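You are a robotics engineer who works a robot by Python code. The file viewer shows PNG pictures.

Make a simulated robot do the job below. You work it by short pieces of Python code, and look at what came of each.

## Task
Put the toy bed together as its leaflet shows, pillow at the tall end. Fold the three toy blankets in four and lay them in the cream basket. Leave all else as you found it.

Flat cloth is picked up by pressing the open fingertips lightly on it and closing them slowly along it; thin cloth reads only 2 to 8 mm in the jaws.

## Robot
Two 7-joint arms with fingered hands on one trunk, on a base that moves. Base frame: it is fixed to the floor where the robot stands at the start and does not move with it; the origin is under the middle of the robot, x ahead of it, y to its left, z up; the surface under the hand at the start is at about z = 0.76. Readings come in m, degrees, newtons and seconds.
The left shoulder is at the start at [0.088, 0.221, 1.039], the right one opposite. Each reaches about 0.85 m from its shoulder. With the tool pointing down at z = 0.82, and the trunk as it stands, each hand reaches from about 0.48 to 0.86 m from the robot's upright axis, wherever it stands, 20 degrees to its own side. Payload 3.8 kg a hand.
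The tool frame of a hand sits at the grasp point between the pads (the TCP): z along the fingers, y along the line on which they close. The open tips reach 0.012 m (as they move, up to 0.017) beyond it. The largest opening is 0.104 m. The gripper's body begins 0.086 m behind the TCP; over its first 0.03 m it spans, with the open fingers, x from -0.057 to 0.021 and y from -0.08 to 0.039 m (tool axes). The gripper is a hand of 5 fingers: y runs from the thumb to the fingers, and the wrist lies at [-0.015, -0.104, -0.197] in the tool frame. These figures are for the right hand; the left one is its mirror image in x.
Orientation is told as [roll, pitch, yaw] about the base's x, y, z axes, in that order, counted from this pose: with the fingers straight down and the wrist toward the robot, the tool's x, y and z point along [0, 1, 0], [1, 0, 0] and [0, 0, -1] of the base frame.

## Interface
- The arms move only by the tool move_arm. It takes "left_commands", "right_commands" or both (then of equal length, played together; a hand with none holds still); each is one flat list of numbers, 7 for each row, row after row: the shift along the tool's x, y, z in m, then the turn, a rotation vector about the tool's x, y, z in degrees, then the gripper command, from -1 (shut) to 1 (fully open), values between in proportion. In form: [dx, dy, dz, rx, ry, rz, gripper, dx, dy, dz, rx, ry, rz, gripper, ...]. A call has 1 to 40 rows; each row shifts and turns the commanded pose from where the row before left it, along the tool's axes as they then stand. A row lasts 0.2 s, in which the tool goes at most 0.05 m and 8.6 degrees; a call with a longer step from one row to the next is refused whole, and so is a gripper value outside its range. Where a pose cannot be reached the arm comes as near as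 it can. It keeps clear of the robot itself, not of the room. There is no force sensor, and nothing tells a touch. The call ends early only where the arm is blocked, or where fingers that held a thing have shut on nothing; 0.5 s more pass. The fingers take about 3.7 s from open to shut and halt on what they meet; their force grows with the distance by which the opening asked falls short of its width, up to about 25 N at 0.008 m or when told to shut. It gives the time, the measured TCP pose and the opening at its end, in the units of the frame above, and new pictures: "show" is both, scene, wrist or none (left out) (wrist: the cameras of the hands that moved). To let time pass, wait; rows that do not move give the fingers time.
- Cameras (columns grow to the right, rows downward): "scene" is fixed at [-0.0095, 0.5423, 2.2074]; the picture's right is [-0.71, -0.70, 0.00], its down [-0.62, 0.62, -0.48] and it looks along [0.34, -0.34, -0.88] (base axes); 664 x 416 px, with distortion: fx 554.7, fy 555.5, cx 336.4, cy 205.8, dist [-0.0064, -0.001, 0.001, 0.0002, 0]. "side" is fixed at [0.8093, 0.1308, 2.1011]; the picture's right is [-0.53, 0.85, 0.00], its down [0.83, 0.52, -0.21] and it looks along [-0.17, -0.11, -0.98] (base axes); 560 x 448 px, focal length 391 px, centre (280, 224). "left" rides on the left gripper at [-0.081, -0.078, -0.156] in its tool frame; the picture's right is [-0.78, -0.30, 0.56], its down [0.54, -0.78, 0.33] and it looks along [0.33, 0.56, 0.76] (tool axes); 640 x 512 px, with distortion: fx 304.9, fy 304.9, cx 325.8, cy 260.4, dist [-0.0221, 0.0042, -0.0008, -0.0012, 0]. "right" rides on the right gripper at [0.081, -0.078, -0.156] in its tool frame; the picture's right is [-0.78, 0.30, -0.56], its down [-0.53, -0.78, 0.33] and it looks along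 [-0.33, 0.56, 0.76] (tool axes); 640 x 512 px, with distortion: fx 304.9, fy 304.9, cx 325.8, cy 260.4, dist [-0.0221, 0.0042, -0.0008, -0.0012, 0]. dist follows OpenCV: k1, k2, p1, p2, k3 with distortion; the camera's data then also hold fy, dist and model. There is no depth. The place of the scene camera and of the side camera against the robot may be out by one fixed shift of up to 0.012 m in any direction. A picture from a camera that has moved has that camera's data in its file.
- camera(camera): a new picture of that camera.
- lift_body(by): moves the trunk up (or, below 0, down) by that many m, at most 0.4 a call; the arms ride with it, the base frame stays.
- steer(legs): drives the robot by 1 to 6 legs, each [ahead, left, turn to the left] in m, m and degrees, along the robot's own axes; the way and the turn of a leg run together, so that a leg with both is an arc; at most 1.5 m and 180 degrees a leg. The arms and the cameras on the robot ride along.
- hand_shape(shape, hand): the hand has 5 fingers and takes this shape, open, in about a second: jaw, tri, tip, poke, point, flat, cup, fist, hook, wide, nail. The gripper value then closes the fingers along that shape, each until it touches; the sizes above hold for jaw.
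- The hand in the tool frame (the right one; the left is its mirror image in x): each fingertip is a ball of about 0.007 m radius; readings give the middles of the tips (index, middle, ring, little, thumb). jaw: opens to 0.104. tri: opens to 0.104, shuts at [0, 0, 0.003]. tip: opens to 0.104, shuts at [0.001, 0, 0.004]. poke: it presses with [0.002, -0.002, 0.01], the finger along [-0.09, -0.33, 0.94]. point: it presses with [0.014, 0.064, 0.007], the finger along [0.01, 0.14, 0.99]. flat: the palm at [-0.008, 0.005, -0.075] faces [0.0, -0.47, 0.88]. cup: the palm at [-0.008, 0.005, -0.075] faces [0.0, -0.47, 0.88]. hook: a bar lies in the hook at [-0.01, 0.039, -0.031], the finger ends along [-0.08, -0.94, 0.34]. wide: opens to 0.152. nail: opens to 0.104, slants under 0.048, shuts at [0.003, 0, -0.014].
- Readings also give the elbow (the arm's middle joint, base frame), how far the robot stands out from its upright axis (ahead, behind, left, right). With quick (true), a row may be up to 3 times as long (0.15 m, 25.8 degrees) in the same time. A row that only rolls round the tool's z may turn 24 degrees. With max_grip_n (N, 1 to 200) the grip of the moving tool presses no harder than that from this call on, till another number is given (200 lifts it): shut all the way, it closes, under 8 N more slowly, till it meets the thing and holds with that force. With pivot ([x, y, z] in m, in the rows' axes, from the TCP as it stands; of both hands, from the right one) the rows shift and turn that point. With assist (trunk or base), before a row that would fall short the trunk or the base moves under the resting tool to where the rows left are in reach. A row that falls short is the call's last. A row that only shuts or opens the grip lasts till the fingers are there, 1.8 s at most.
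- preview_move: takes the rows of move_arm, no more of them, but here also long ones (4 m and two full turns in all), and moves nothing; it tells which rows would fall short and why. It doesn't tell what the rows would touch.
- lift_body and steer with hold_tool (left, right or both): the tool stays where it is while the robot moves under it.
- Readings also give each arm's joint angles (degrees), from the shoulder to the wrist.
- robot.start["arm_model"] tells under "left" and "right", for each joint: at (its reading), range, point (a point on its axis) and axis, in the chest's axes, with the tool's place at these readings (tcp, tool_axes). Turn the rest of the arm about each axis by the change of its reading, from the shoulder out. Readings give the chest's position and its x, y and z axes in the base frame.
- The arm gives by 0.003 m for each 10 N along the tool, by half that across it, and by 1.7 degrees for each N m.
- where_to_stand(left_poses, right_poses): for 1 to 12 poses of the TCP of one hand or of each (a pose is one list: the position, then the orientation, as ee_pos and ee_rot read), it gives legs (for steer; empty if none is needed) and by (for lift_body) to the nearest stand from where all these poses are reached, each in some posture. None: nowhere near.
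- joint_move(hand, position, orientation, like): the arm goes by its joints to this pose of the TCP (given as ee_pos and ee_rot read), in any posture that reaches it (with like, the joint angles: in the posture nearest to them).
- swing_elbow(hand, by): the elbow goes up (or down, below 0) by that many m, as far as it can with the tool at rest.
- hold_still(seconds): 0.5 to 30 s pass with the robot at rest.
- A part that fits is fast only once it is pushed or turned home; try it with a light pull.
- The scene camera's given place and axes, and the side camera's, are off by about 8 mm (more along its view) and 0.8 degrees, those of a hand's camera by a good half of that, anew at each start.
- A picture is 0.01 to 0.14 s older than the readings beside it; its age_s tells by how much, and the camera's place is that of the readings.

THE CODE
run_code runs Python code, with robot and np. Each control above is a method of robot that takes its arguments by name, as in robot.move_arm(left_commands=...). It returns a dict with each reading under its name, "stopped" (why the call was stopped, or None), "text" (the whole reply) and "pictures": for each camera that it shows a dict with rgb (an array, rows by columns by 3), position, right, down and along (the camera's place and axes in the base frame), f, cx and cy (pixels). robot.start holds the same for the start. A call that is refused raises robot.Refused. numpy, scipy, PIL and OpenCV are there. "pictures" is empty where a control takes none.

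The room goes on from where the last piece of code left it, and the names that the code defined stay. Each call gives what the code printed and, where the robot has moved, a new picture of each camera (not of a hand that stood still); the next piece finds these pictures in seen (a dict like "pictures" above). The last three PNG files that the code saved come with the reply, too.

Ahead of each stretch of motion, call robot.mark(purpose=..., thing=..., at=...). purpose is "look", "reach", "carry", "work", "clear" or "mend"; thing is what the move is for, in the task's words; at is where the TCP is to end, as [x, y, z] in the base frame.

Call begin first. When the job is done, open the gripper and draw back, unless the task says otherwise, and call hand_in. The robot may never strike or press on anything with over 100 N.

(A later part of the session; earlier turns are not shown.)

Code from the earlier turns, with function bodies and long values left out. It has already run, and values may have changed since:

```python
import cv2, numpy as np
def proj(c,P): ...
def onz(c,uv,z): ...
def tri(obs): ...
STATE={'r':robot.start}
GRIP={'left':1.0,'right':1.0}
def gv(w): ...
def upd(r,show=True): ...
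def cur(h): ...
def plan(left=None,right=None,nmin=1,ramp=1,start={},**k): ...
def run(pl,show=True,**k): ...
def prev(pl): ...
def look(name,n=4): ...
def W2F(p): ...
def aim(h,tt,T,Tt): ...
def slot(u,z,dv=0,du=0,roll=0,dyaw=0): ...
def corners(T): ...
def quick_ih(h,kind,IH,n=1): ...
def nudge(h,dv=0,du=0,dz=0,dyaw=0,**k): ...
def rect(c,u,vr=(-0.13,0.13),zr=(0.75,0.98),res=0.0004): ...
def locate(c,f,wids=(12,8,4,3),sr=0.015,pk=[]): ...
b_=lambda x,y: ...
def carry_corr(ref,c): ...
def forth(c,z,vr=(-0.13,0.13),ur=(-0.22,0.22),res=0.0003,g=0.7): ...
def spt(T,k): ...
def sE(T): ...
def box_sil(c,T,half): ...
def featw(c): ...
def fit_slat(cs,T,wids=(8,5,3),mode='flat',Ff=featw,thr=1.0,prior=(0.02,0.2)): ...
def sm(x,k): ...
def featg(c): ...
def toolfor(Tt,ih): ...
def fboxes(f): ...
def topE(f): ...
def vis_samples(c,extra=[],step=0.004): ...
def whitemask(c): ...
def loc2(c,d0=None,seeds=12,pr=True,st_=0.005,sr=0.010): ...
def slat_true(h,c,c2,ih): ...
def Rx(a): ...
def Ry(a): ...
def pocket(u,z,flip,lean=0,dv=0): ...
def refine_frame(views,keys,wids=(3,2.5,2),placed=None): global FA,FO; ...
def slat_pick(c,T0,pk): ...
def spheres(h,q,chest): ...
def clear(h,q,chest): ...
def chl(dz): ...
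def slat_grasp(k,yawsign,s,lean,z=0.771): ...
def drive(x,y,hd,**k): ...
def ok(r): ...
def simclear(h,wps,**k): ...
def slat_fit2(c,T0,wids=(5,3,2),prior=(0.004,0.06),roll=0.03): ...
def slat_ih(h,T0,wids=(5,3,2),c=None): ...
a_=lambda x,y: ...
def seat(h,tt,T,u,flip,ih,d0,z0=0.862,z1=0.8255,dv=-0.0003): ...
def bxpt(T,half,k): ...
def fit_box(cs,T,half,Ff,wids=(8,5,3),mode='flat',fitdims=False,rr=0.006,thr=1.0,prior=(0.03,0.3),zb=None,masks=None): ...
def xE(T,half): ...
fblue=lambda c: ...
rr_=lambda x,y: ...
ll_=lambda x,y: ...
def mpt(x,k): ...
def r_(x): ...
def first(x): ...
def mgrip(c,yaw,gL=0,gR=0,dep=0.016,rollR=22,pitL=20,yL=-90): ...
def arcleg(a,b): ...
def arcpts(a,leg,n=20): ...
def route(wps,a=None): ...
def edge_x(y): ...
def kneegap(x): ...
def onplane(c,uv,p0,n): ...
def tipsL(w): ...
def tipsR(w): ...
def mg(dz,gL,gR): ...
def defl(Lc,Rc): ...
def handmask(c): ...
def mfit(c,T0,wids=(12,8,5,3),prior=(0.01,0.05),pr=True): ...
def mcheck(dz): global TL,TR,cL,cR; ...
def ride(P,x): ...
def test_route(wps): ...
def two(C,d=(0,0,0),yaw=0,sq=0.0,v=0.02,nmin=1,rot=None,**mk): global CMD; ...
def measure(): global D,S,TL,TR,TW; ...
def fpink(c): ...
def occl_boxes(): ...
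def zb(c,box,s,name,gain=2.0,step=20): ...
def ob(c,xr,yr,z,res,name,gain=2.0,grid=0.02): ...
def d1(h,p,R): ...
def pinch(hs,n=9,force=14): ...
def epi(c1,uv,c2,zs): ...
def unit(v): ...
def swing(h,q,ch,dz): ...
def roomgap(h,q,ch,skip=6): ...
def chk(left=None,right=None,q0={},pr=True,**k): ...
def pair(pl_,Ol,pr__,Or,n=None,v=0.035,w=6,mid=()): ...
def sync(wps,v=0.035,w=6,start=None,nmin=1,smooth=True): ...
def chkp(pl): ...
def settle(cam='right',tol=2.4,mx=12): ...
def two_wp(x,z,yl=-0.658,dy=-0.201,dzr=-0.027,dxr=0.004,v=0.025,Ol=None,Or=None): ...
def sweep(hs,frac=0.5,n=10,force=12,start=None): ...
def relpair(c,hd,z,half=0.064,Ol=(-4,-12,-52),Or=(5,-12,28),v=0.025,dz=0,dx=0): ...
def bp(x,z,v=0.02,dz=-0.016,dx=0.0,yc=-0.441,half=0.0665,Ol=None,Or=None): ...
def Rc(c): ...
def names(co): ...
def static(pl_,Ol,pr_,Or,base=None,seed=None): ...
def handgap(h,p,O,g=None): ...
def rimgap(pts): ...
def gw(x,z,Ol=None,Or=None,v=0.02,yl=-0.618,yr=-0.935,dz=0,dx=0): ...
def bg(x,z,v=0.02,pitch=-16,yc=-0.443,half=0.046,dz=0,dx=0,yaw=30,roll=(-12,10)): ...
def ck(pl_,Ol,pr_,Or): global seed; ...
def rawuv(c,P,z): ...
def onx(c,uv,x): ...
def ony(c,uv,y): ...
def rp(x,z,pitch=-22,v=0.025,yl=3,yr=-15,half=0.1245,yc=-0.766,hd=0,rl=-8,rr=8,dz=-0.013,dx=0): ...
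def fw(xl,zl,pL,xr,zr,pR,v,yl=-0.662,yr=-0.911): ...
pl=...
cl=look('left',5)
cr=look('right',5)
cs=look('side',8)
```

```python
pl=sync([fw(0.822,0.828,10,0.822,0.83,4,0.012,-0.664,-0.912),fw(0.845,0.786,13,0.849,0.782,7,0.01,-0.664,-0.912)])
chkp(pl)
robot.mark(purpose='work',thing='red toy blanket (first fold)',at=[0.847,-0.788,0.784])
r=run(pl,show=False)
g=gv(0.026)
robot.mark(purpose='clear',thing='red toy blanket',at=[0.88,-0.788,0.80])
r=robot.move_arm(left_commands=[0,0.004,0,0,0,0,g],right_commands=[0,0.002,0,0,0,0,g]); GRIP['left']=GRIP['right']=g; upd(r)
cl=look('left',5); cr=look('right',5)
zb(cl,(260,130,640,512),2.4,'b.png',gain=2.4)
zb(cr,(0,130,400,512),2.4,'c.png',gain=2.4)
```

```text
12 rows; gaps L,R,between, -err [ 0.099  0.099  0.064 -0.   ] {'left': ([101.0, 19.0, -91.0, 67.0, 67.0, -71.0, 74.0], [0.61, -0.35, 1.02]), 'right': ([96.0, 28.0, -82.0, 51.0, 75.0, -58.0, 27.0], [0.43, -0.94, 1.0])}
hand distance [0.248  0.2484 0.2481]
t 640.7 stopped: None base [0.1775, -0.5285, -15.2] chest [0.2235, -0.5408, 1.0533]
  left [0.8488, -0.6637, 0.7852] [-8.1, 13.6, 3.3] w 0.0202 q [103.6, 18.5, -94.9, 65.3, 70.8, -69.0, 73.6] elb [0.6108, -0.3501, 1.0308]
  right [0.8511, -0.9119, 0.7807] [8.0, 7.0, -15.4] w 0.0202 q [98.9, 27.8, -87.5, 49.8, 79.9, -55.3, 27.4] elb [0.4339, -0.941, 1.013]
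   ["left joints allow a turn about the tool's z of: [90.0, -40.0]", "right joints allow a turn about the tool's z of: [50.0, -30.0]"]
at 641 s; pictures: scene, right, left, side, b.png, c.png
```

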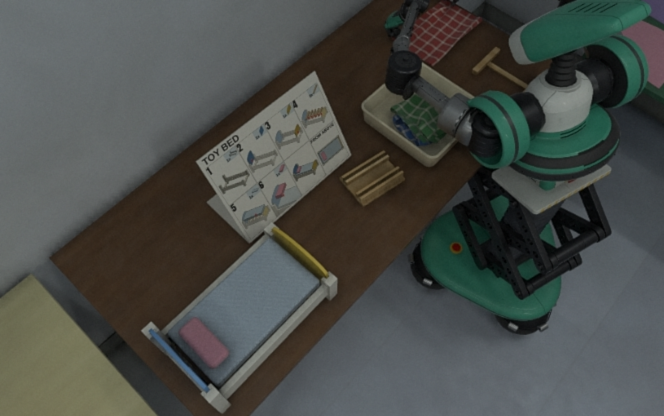

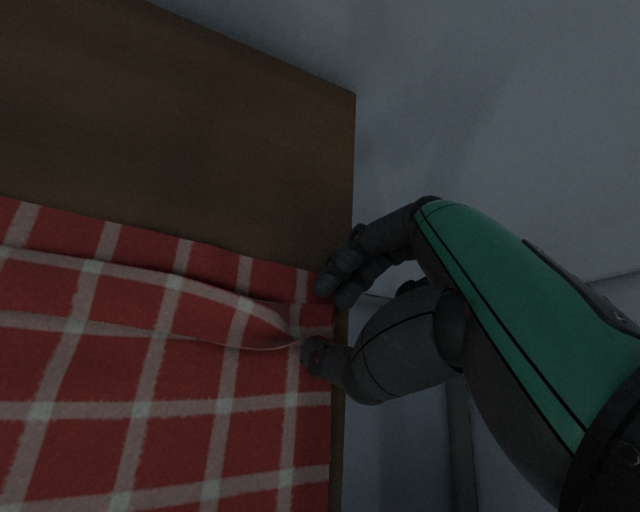

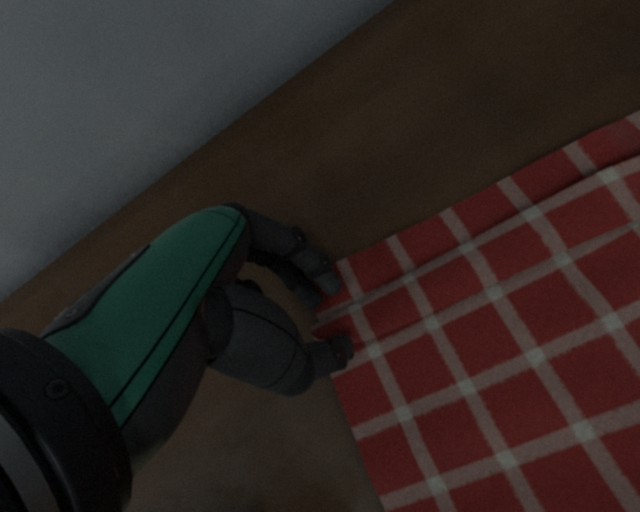

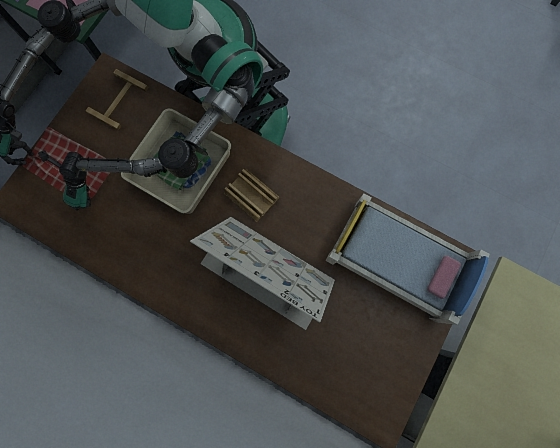

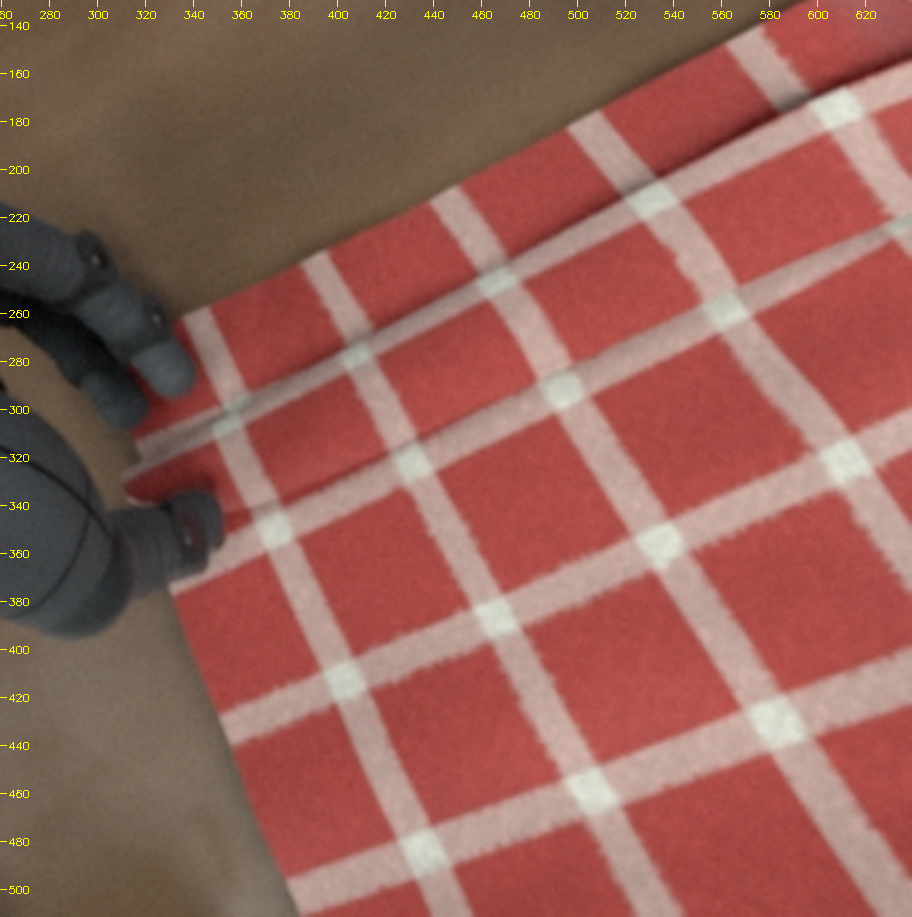

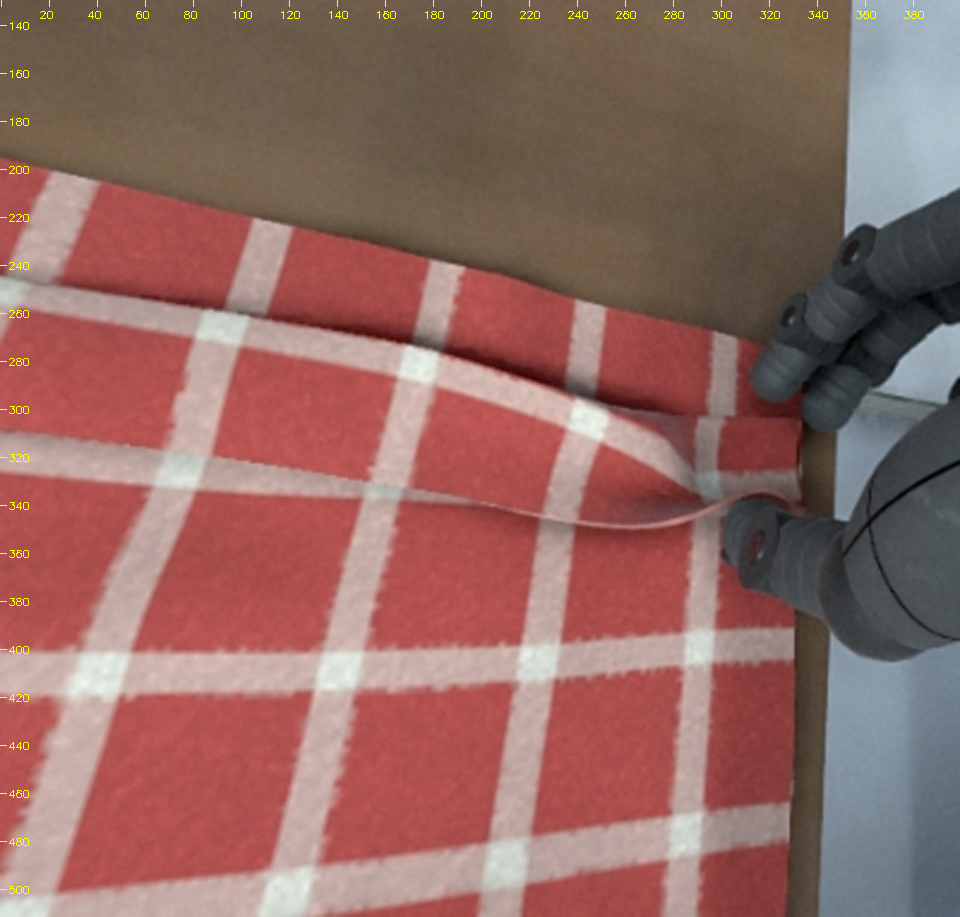

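```python
cl=look('left',12); cr=look('right',12); cs=look('side',12)
zb(cl,(280,240,440,400),6,'a.png',gain=3.0,step=10)
zb(cr,(210,250,370,410),6,'b.png',gain=3.0,step=10)
zb(cs,(5,120,125,215),8,'c.png',gain=2.2,step=10)
for h,c in(('left',cl),('right',cr)):
    p,Rm=cur(h); ft=np.array(STATE['r'][h+'_fingertips'])[[0,1,4]]@Rm.T+p; print(h,ft.round(4).tolist(), proj(c,ft).round(0).tolist())
print('hem stripe s4',tri([(cl,(531,212)),(cr,(92,266))]))
print('row2 s4',tri([(cl,(562,258)),(cr,(75,326))]))
print('row3 s4',tri([(cl,(612,322)),(cr,(40,411))]))
print('bottom edge s4',tri([(cl,(503,178)),(cr,(113,222))]))
print('hem stripe s5',tri([(cl,(608,174)),(cr,(174,282))]))
```

```text
left [[0.8664, -0.6718, 0.7781], [0.8653, -0.6536, 0.7755], [0.8302, -0.6654, 0.7864]] [[336.0, 278.0], [315.0, 291.0], [344.0, 334.0]]
right [[0.8714, -0.9079, 0.7755], [0.8653, -0.9246, 0.7734], [0.8335, -0.9063, 0.7793]] [[318.0, 288.0], [339.0, 303.0], [311.0, 348.0]]
hem stripe s4 (array([ 0.85293566, -0.78826514,  0.77964235]), [[-1.7, -3.3], [-1.5, 4.1]])
row2 s4 (array([ 0.82455519, -0.78967253,  0.77450809]), [[-2.1, -3.4], [-1.7, 4.4]])
row3 s4 (array([ 0.788297  , -0.79044268,  0.77802491]), [[-3.4, -4.5], [-2.8, 6.2]])
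bottom edge s4 (array([ 0.87935469, -0.78801418,  0.77545417]), [[-1.4, -3.2], [-1.2, 3.7]])
hem stripe s5 (array([ 0.8526262 , -0.82589702,  0.7837567 ]), [[-1.8, -3.2], [-1.1, 3.5]])
at 641 s; pictures: a.png, b.png, c.png
```

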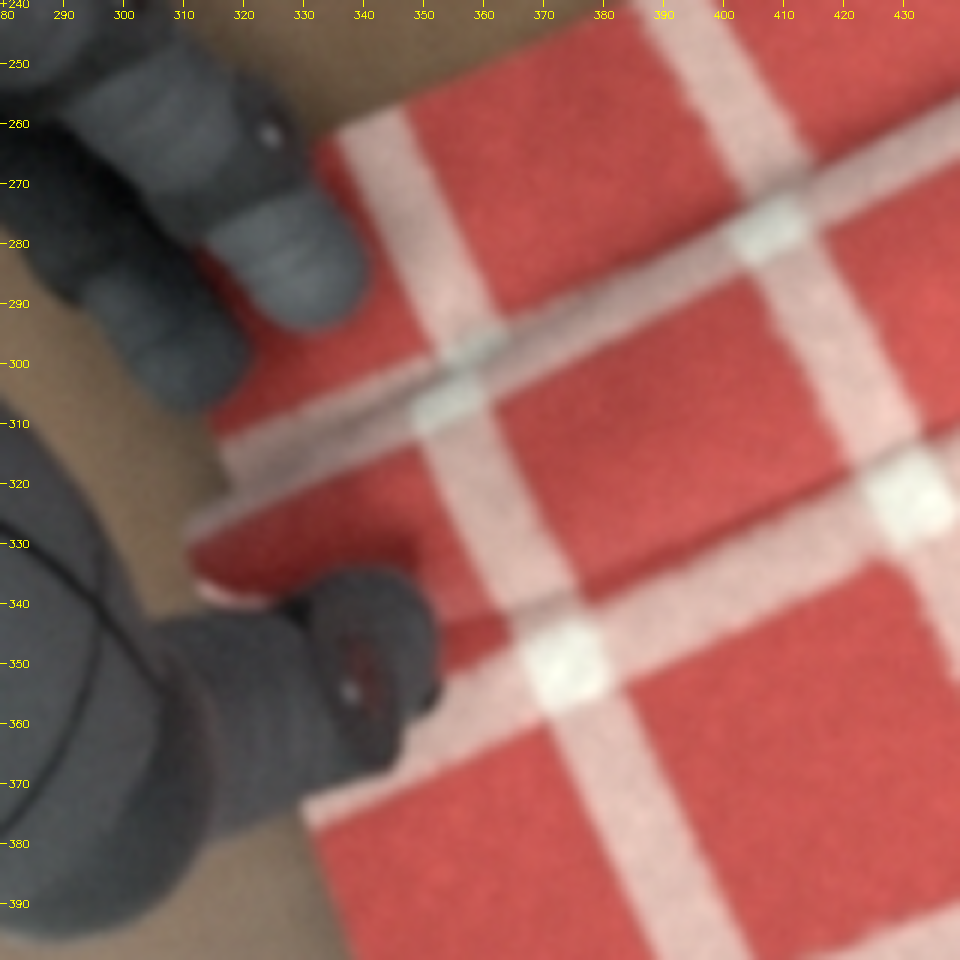

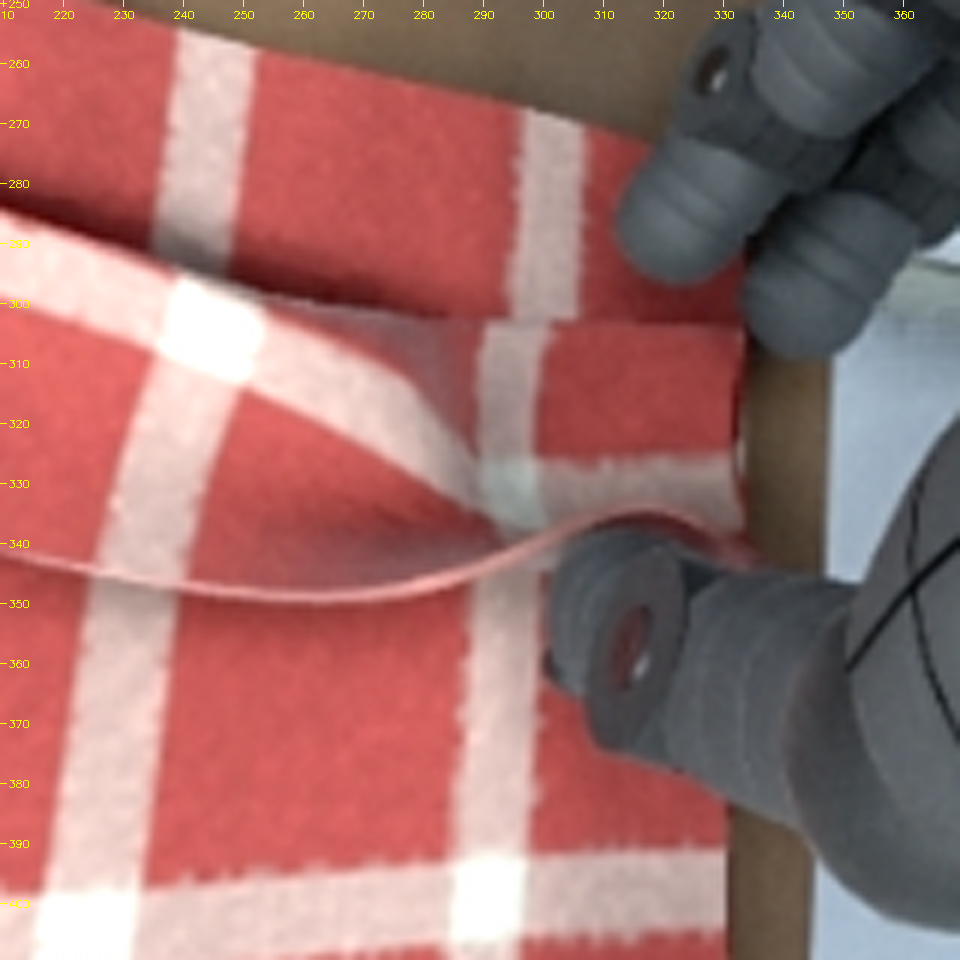

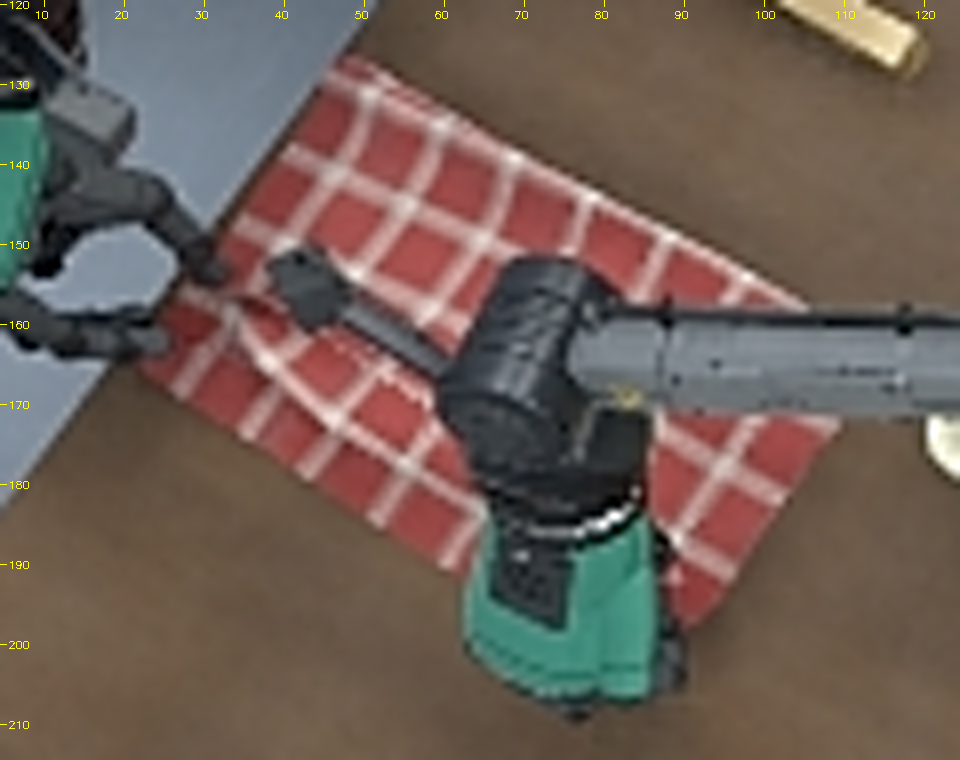

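```python
robot.mark(purpose='mend',thing='red toy blanket (open the hem)',at=[0.838,-0.653,0.783])
cl_a=cl
pl=plan(left=[((0.839,-0.663,0.787),(-6,8,3),gv(0.03),0.005),((0.838,-0.653,0.783),(-4,2,3),gv(0.03),0.005)],
        right=[((0.848,-0.911,0.779),(6,4,-15),-1,0.002)],nmin=7)
r=run(pl,max_grip_n=12)
cl=look('left',10); cr=look('right',10)
zb(cl,(280,240,440,400),6,'a.png',gain=3.0,step=10)
zb(cr,(210,250,370,410),6,'b.png',gain=3.0,step=10)
for h,c in(('left',cl),('right',cr)):
    p,Rm=cur(h); ft=np.array(STATE['r'][h+'_fingertips'])[[0,1,4]]@Rm.T+p; print(h,ft.round(4).tolist(), proj(c,ft).round(0).tolist())
```

```text
t 642.8 stopped: None base [0.1775, -0.5285, -15.2] chest [0.2237, -0.5408, 1.0526]
  left [0.838, -0.6525, 0.7827] [-4.0, 1.6, 3.0] w 0.0313 q [107.0, 22.1, -102.1, 79.8, 57.7, -69.3, 86.9] elb [0.6121, -0.3309, 1.0431]
  right [0.8486, -0.9109, 0.7797] [5.9, 4.3, -14.7] w 0.0 q [99.1, 30.5, -89.0, 55.9, 75.5, -53.4, 31.3] elb [0.4261, -0.9521, 1.0129]
   ["left joints allow a turn about the tool's z of: [110.0, -60.0]", "right joints allow a turn about the tool's z of: [60.0, -40.0]"]
left [[0.8601, -0.6606, 0.779], [0.8593, -0.6427, 0.7776], [0.8158, -0.6543, 0.78]] [[335.0, 273.0], [314.0, 287.0], [347.0, 340.0]]
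right [[0.8468, -0.9023, 0.7789], [0.8463, -0.9218, 0.7742], [0.8429, -0.9114, 0.7765]] [[310.0, 319.0], [335.0, 328.0], [321.0, 329.0]]
at 643 s; pictures: scene, right, left, side, a.png, b.png
```

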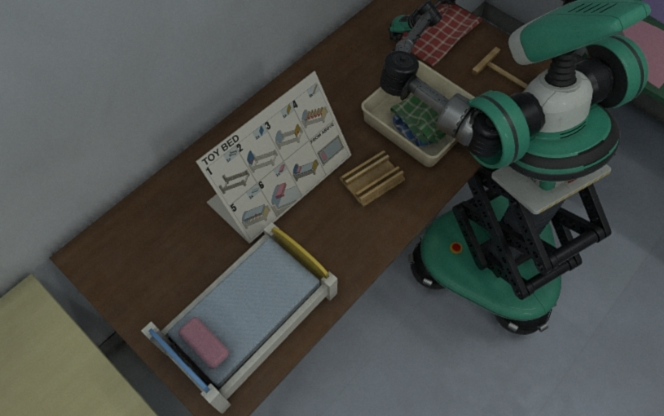

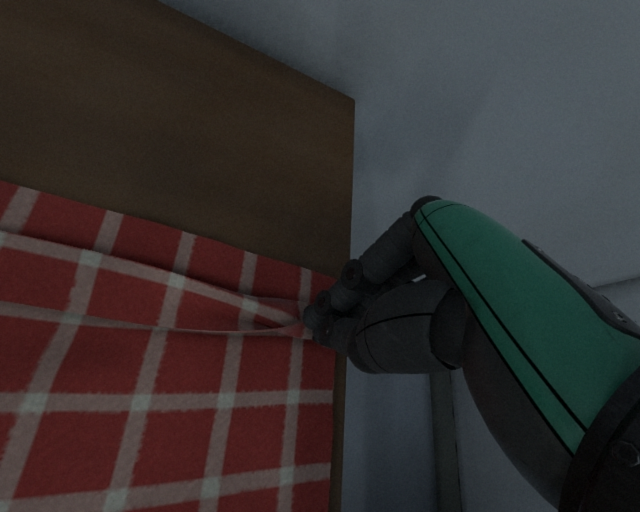

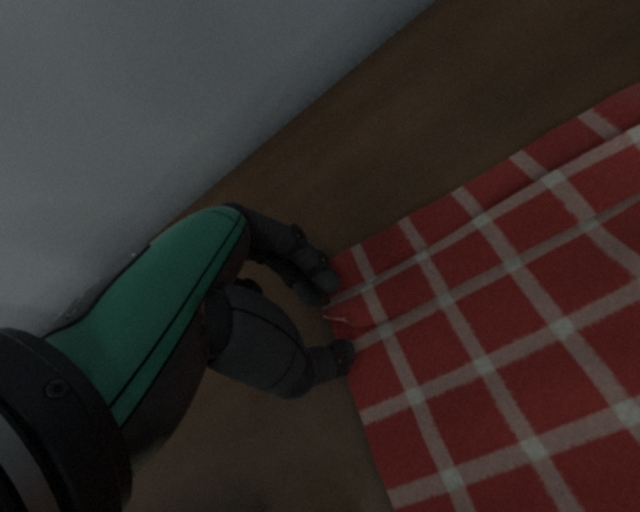

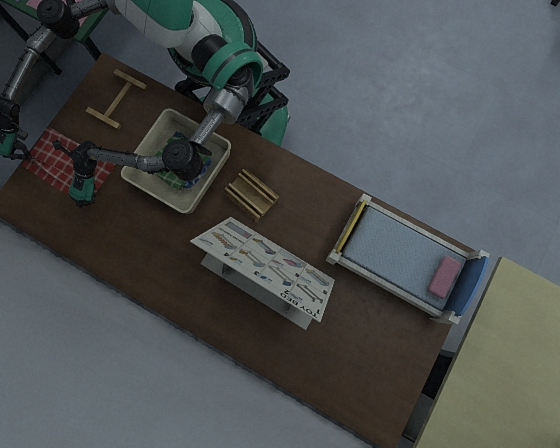

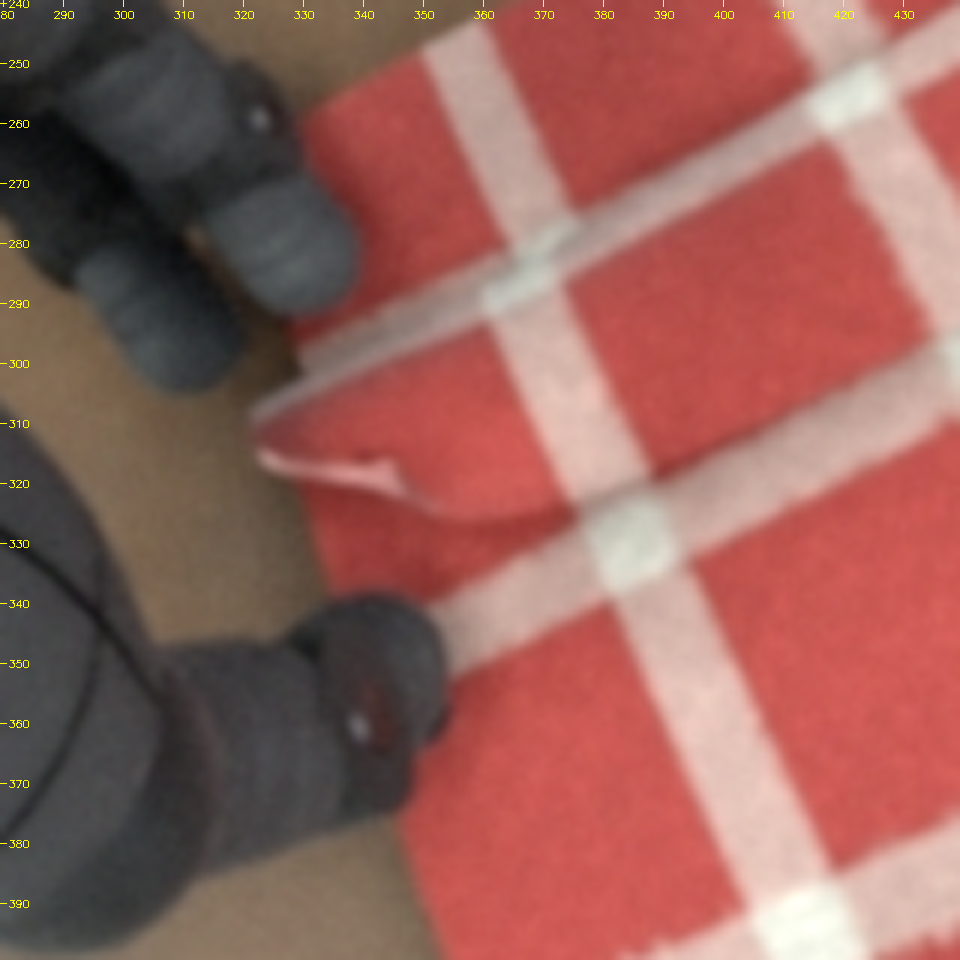

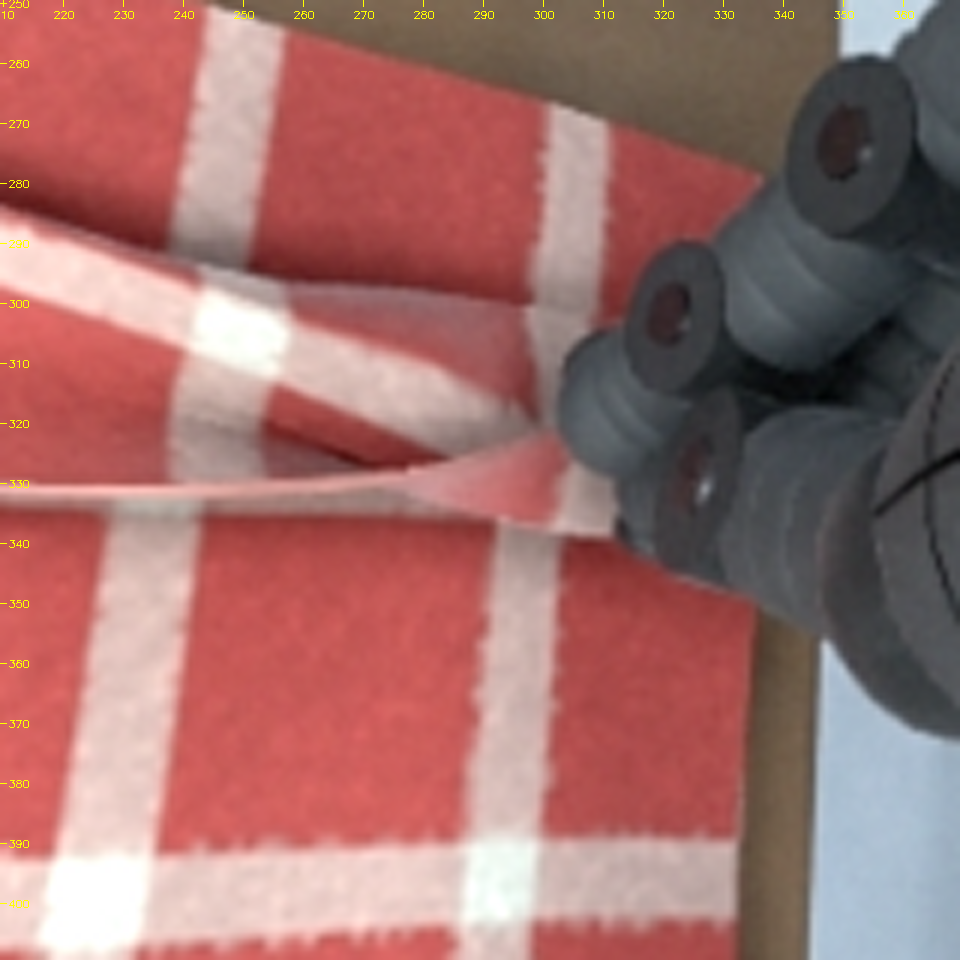

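```python
print(onz(cl,[(345,317),(323,316),(360,326)],0.778).round(4))
pl=plan(left=[((0.836,-0.656,0.7795),(-3,0,3),GRIP['left'],0.003)],nmin=2); r=run(pl,show=False)
r=sweep('left',0.08,n=7,force=12); print(r['left_gripper_width'],r['left_fingertips'])
pl=sync([((0.848,-0.656,0.797),(-4,3,3),(0.854,-0.912,0.794),(6,4,-15),0.006)])
r=run(pl)
cl=look('left',8); cr=look('right',8)
zb(cl,(260,160,560,420),3.2,'a.png',gain=2.8,step=20)
zb(cr,(70,180,370,440),3.2,'b.png',gain=2.8,step=20)
```

```text
[[ 0.83   -0.6572  0.778 ]
 [ 0.8372 -0.643   0.778 ]
 [ 0.8207 -0.6645  0.778 ]]
0.0094 [[-0.0075, 0.0106, 0.0033], [0.0094, 0.009, 0.0016], [0.0253, -0.0059, -0.0648], [0.0374, -0.0059, -0.0711], [-0.0013, -0.0041, 0.0002]]
t 649.0 stopped: None base [0.1775, -0.5285, -15.2] chest [0.2238, -0.5409, 1.0526]
  left [0.849, -0.656, 0.797] [-4.2, 2.7, 2.8] w 0.0054 q [107.4, 20.9, -100.0, 75.9, 60.2, -69.6, 82.7] elb [0.6121, -0.3369, 1.046]
  right [0.8542, -0.9122, 0.7939] [5.7, 3.9, -15.2] w 0.0 q [100.2, 29.6, -88.3, 54.6, 75.5, -54.7, 31.0] elb [0.4292, -0.948, 1.0179]
   ["left joints allow a turn about the tool's z of: [100.0, -60.0]", "right joints allow a turn about the tool's z of: [60.0, -40.0]"]
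at 650 s; pictures: scene, right, left, side, a.png, b.png
```

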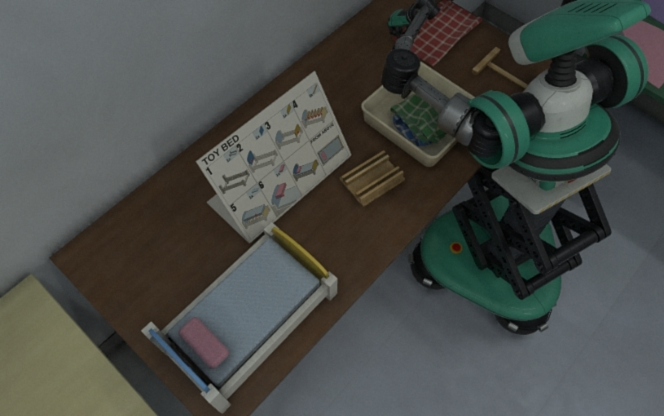

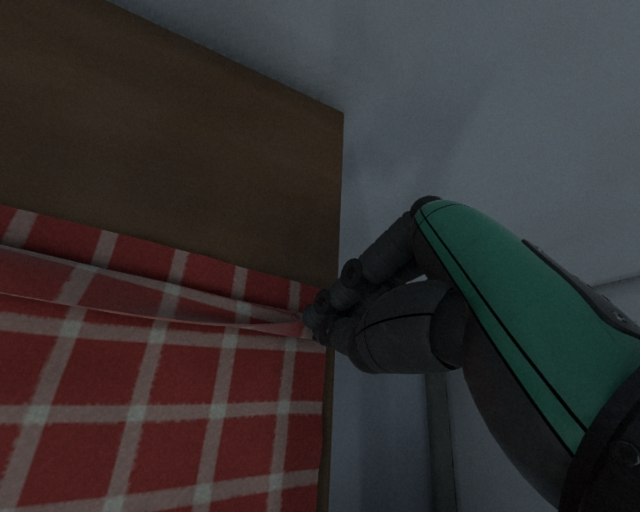

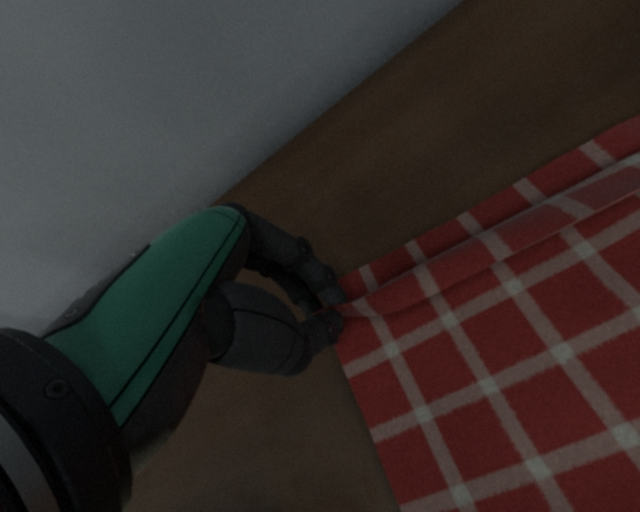

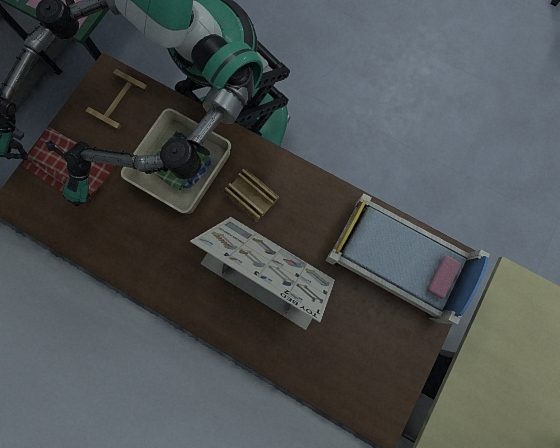

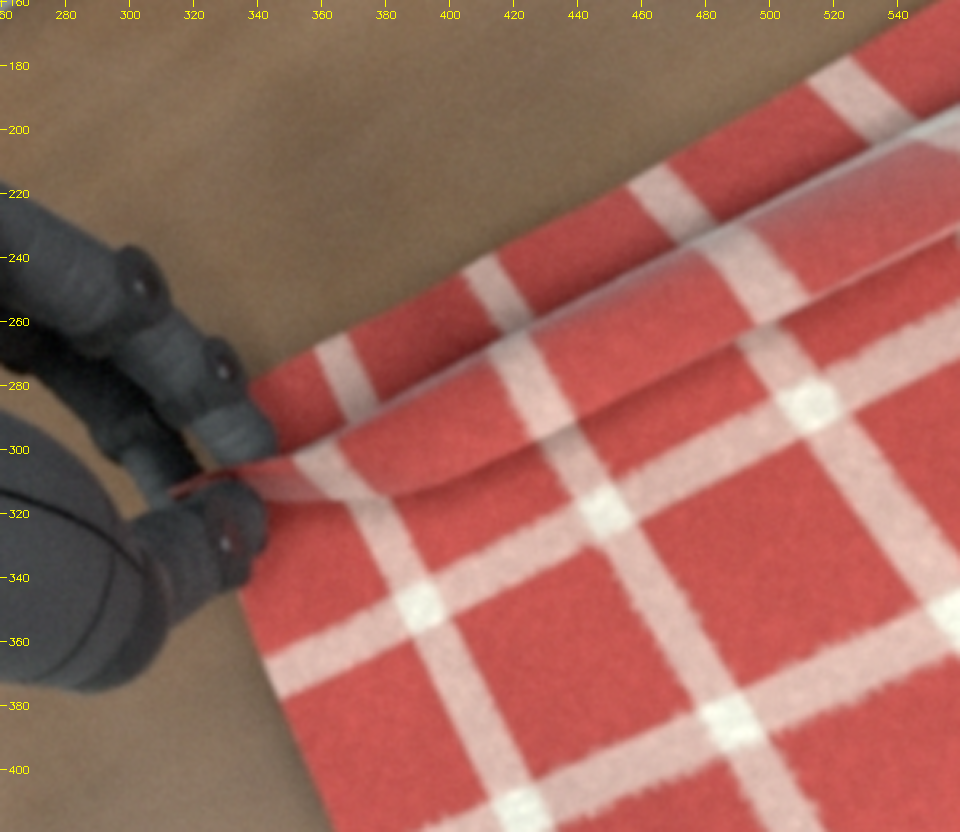

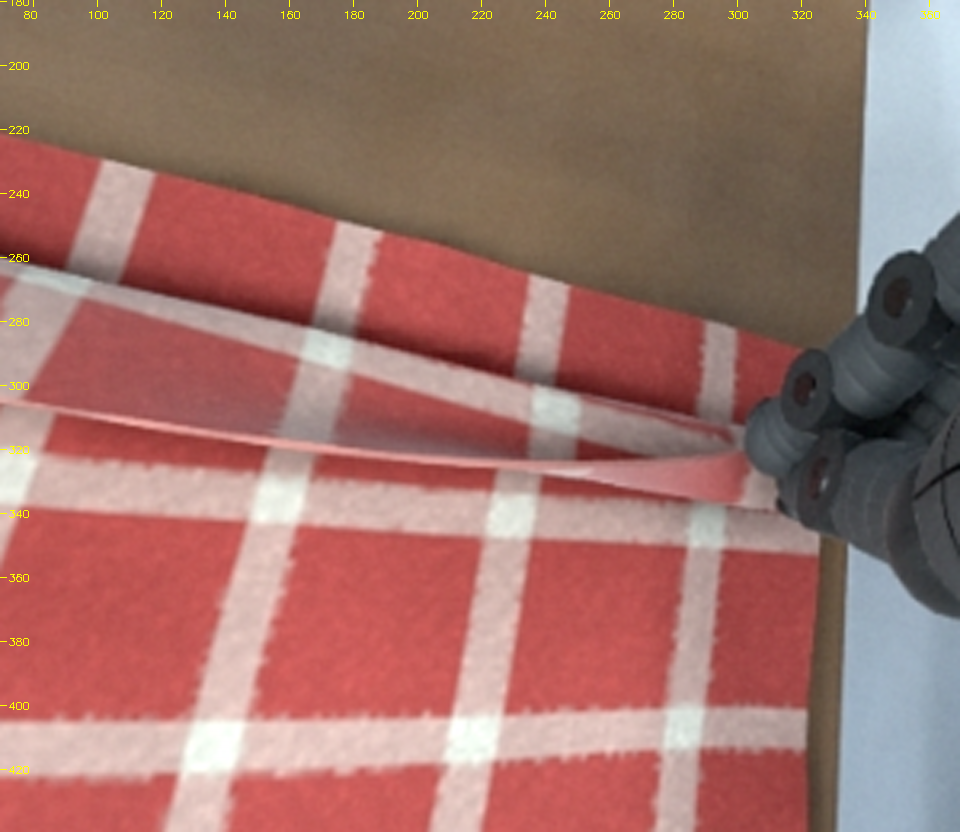

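```python
robot.mark(purpose='mend',thing='red toy blanket (open the hem)',at=[0.875,-0.785,0.785])
pl=sync([((0.864,-0.654,0.797),(-5,9,3),(0.868,-0.915,0.793),(6,4,-15),0.006),((0.874,-0.653,0.785),(-5,13,3),(0.878,-0.916,0.780),(6,5,-15),0.006)])
chkp(pl); r=run(pl)
cl=look('left',8); cr=look('right',8); cs=look('side',8)
zb(cl,(260,130,640,420),2.5,'a.png',gain=2.8,step=20)
zb(cr,(0,180,370,440),2.6,'b.png',gain=2.8,step=20)
ob(cs,(0.62,0.96),(-1.0,-0.58),0.766,0.00048,'c.png',gain=2.0)
```

```text
7 rows; gaps L,R,between, -err [ 0.093  0.097  0.056 -0.   ] {'left': ([101.0, 15.0, -90.0, 57.0, 68.0, -71.0, 66.0], [0.61, -0.37, 1.02]), 'right': ([97.0, 20.0, -82.0, 37.0, 76.0, -55.0, 20.0], [0.46, -0.91, 1.01])}
hand distance [0.2563 0.2631 0.2631]
t 651.4 stopped: None base [0.1775, -0.5285, -15.2] chest [0.2237, -0.5407, 1.053]
  left [0.8735, -0.6534, 0.7849] [-4.8, 13.1, 2.9] w 0.005 q [104.5, 14.8, -96.6, 56.3, 73.1, -68.7, 66.4] elb [0.61, -0.369, 1.0341]
  right [0.8779, -0.9155, 0.7799] [6.2, 4.7, -15.1] w 0.0 q [98.4, 20.5, -85.7, 37.8, 79.1, -53.4, 21.4] elb [0.455, -0.91, 1.01]
   ["left joints allow a turn about the tool's z of: [80.0, -30.0]", "right joints allow a turn about the tool's z of: [30.0, -20.0]"]
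at 651 s; pictures: scene, right, left, side, a.png, b.png, c.png
```

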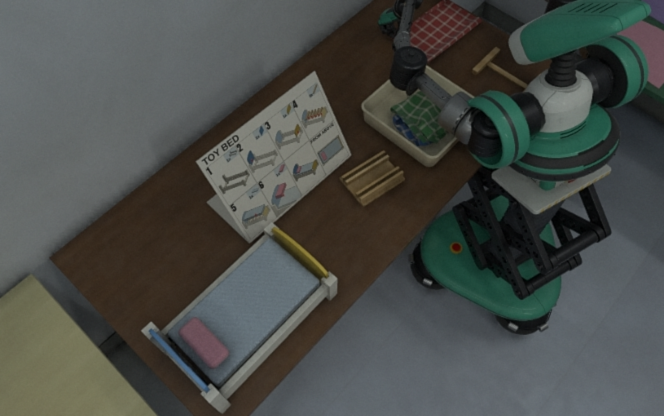

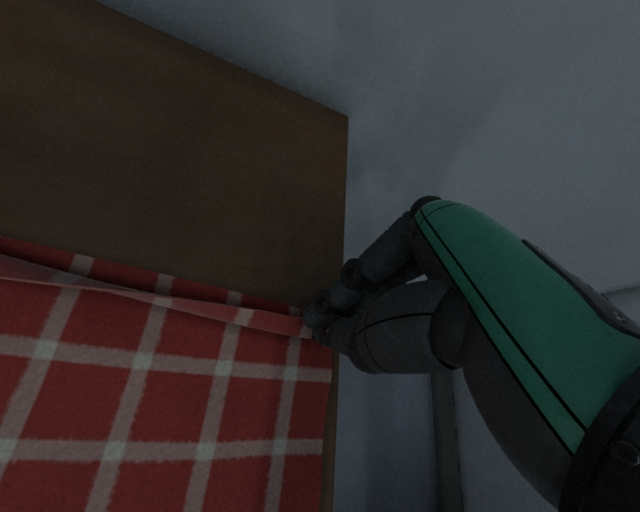

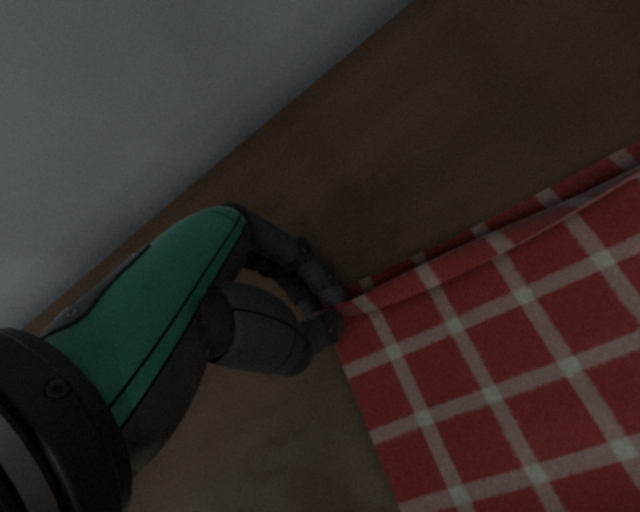

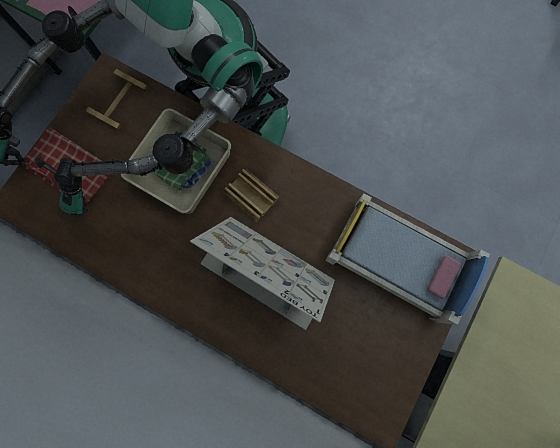

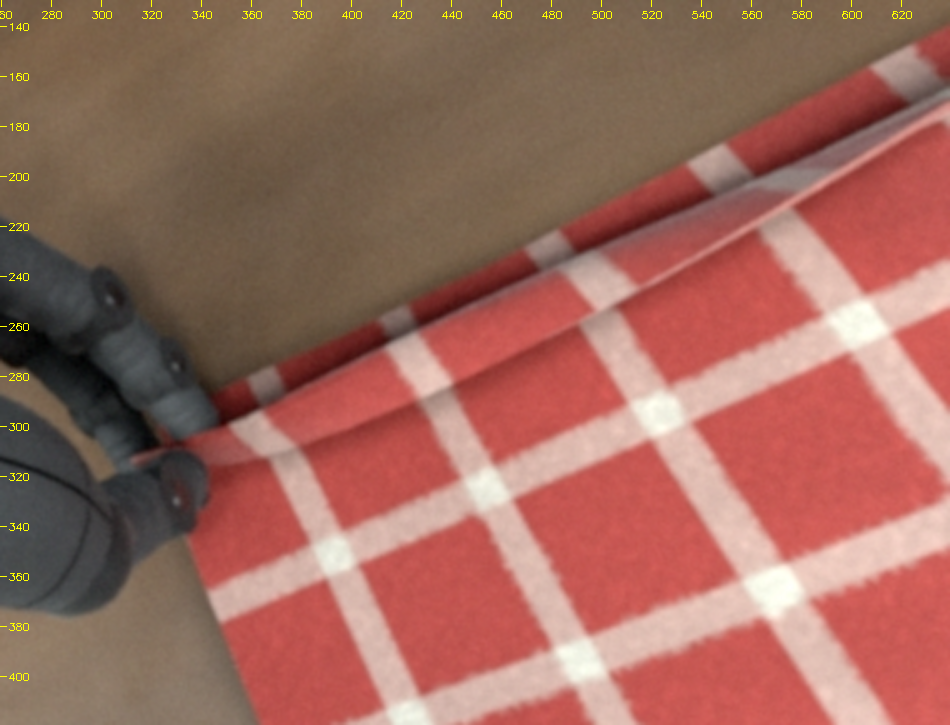

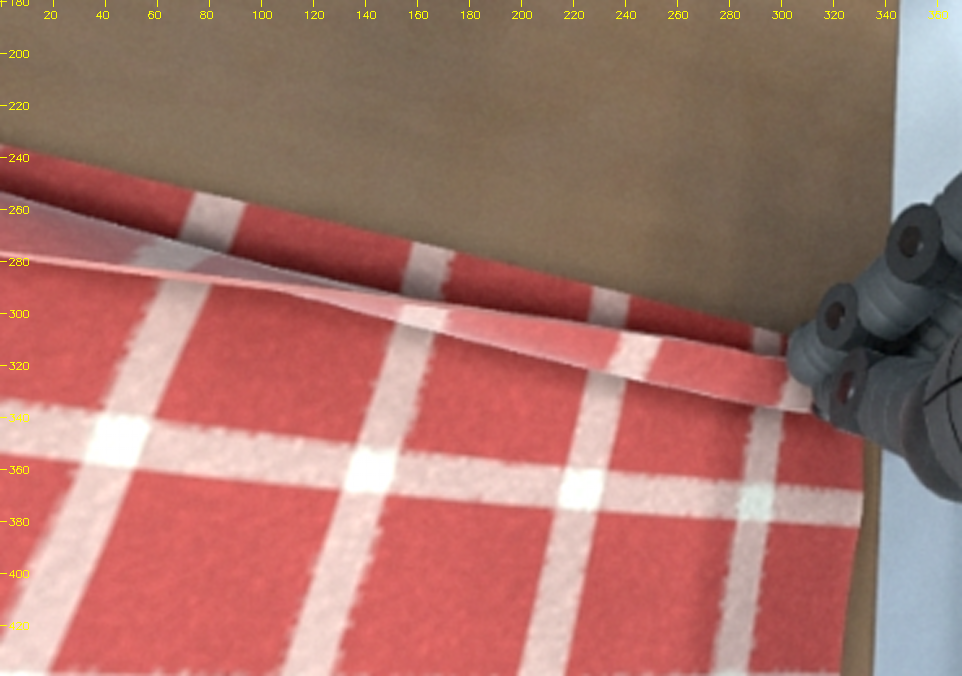

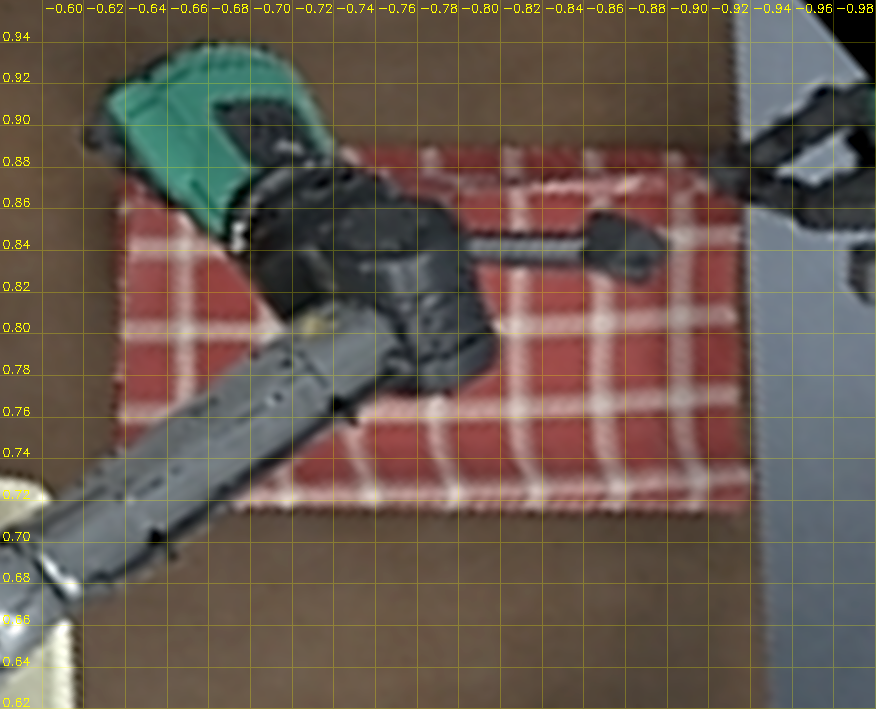

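```python
robot.mark(purpose='mend',thing='red toy blanket (open the hem)',at=[0.893,-0.785,0.778])
pl=sync([((0.852,-0.654,0.812),(-4,8,3),(0.856,-0.915,0.809),(5,3,-15),0.011),
         ((0.826,-0.654,0.815),(-4,4,3),(0.829,-0.915,0.812),(5,1,-15),0.011),
         ((0.846,-0.654,0.781),(-3,-2,3),(0.850,-0.915,0.7755),(4,-2,-15),0.008)])
chkp(pl); r=run(pl,show=False)
cl=look('left',4); cr=look('right',4); zb(cl,(260,130,640,420),2.0,'a.png',gain=2.8,step=20)
# open with the thumbs standing still, then wipe forward
pL,RL=cur('left'); pR,RR_=cur('right'); print(pL,pR)
xs=[0,0.003,0.006,0.009,0.012,0.018,0.027,0.036,0.043,0.047]; ws=[0,0.008,0.014,0.02,0.024,0.024,0.024,0.024,0.024,0.024]
pl={'left':[(pL+[x,0,0],RL,gv(w) if i else -1) for i,(x,w) in enumerate(zip(xs,ws))],'right':[(pR+[x,0,0],RR_,gv(w) if i else -1) for i,(x,w) in enumerate(zip(xs,ws))]}
print(prev(pl)); r=run(pl)
cl=look('left',8); cr=look('right',8); cs=look('side',8)
zb(cl,(260,160,640,512),2.4,'a.png',gain=2.8,step=20)
zb(cr,(0,180,370,512),2.4,'b.png',gain=2.8,step=20)
ob(cs,(0.62,0.96),(-1.0,-0.58),0.766,0.00048,'c.png',gain=2.0)
```

```text
13 rows; gaps L,R,between, -err [ 0.07   0.085  0.047 -0.   ] {'left': ([101.0, 22.0, -95.0, 79.0, 48.0, -73.0, 86.0], [0.61, -0.33, 1.02]), 'right': ([94.0, 34.0, -83.0, 64.0, 62.0, -51.0, 38.0], [0.41, -0.97, 0.99])}
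hand distance [0.261  0.2622 0.2611]
[ 0.8463 -0.6545  0.7823] [ 0.8488 -0.9149  0.7763]
9 rows: ['every row is in reach']
True
t 656.9 stopped: None base [0.1775, -0.5285, -15.2] chest [0.2227, -0.5405, 1.0541]
  left [0.8929, -0.6539, 0.7814] [-3.2, -2.1, 3.1] w 0.0234 q [105.9, 16.6, -103.4, 65.7, 57.0, -63.6, 81.1] elb [0.61, -0.359, 1.0389]
  right [0.8961, -0.915, 0.7756] [3.8, -1.7, -15.0] w 0.0259 q [97.5, 20.2, -87.7, 39.4, 73.3, -46.6, 25.9] elb [0.455, -0.908, 1.006]
   ["left joints allow a turn about the tool's z of: [90.0, -40.0]", "right joints allow a turn about the tool's z of: [40.0, -20.0]"]
at 657 s; pictures: scene, right, left, side, a.png, b.png, c.png
```

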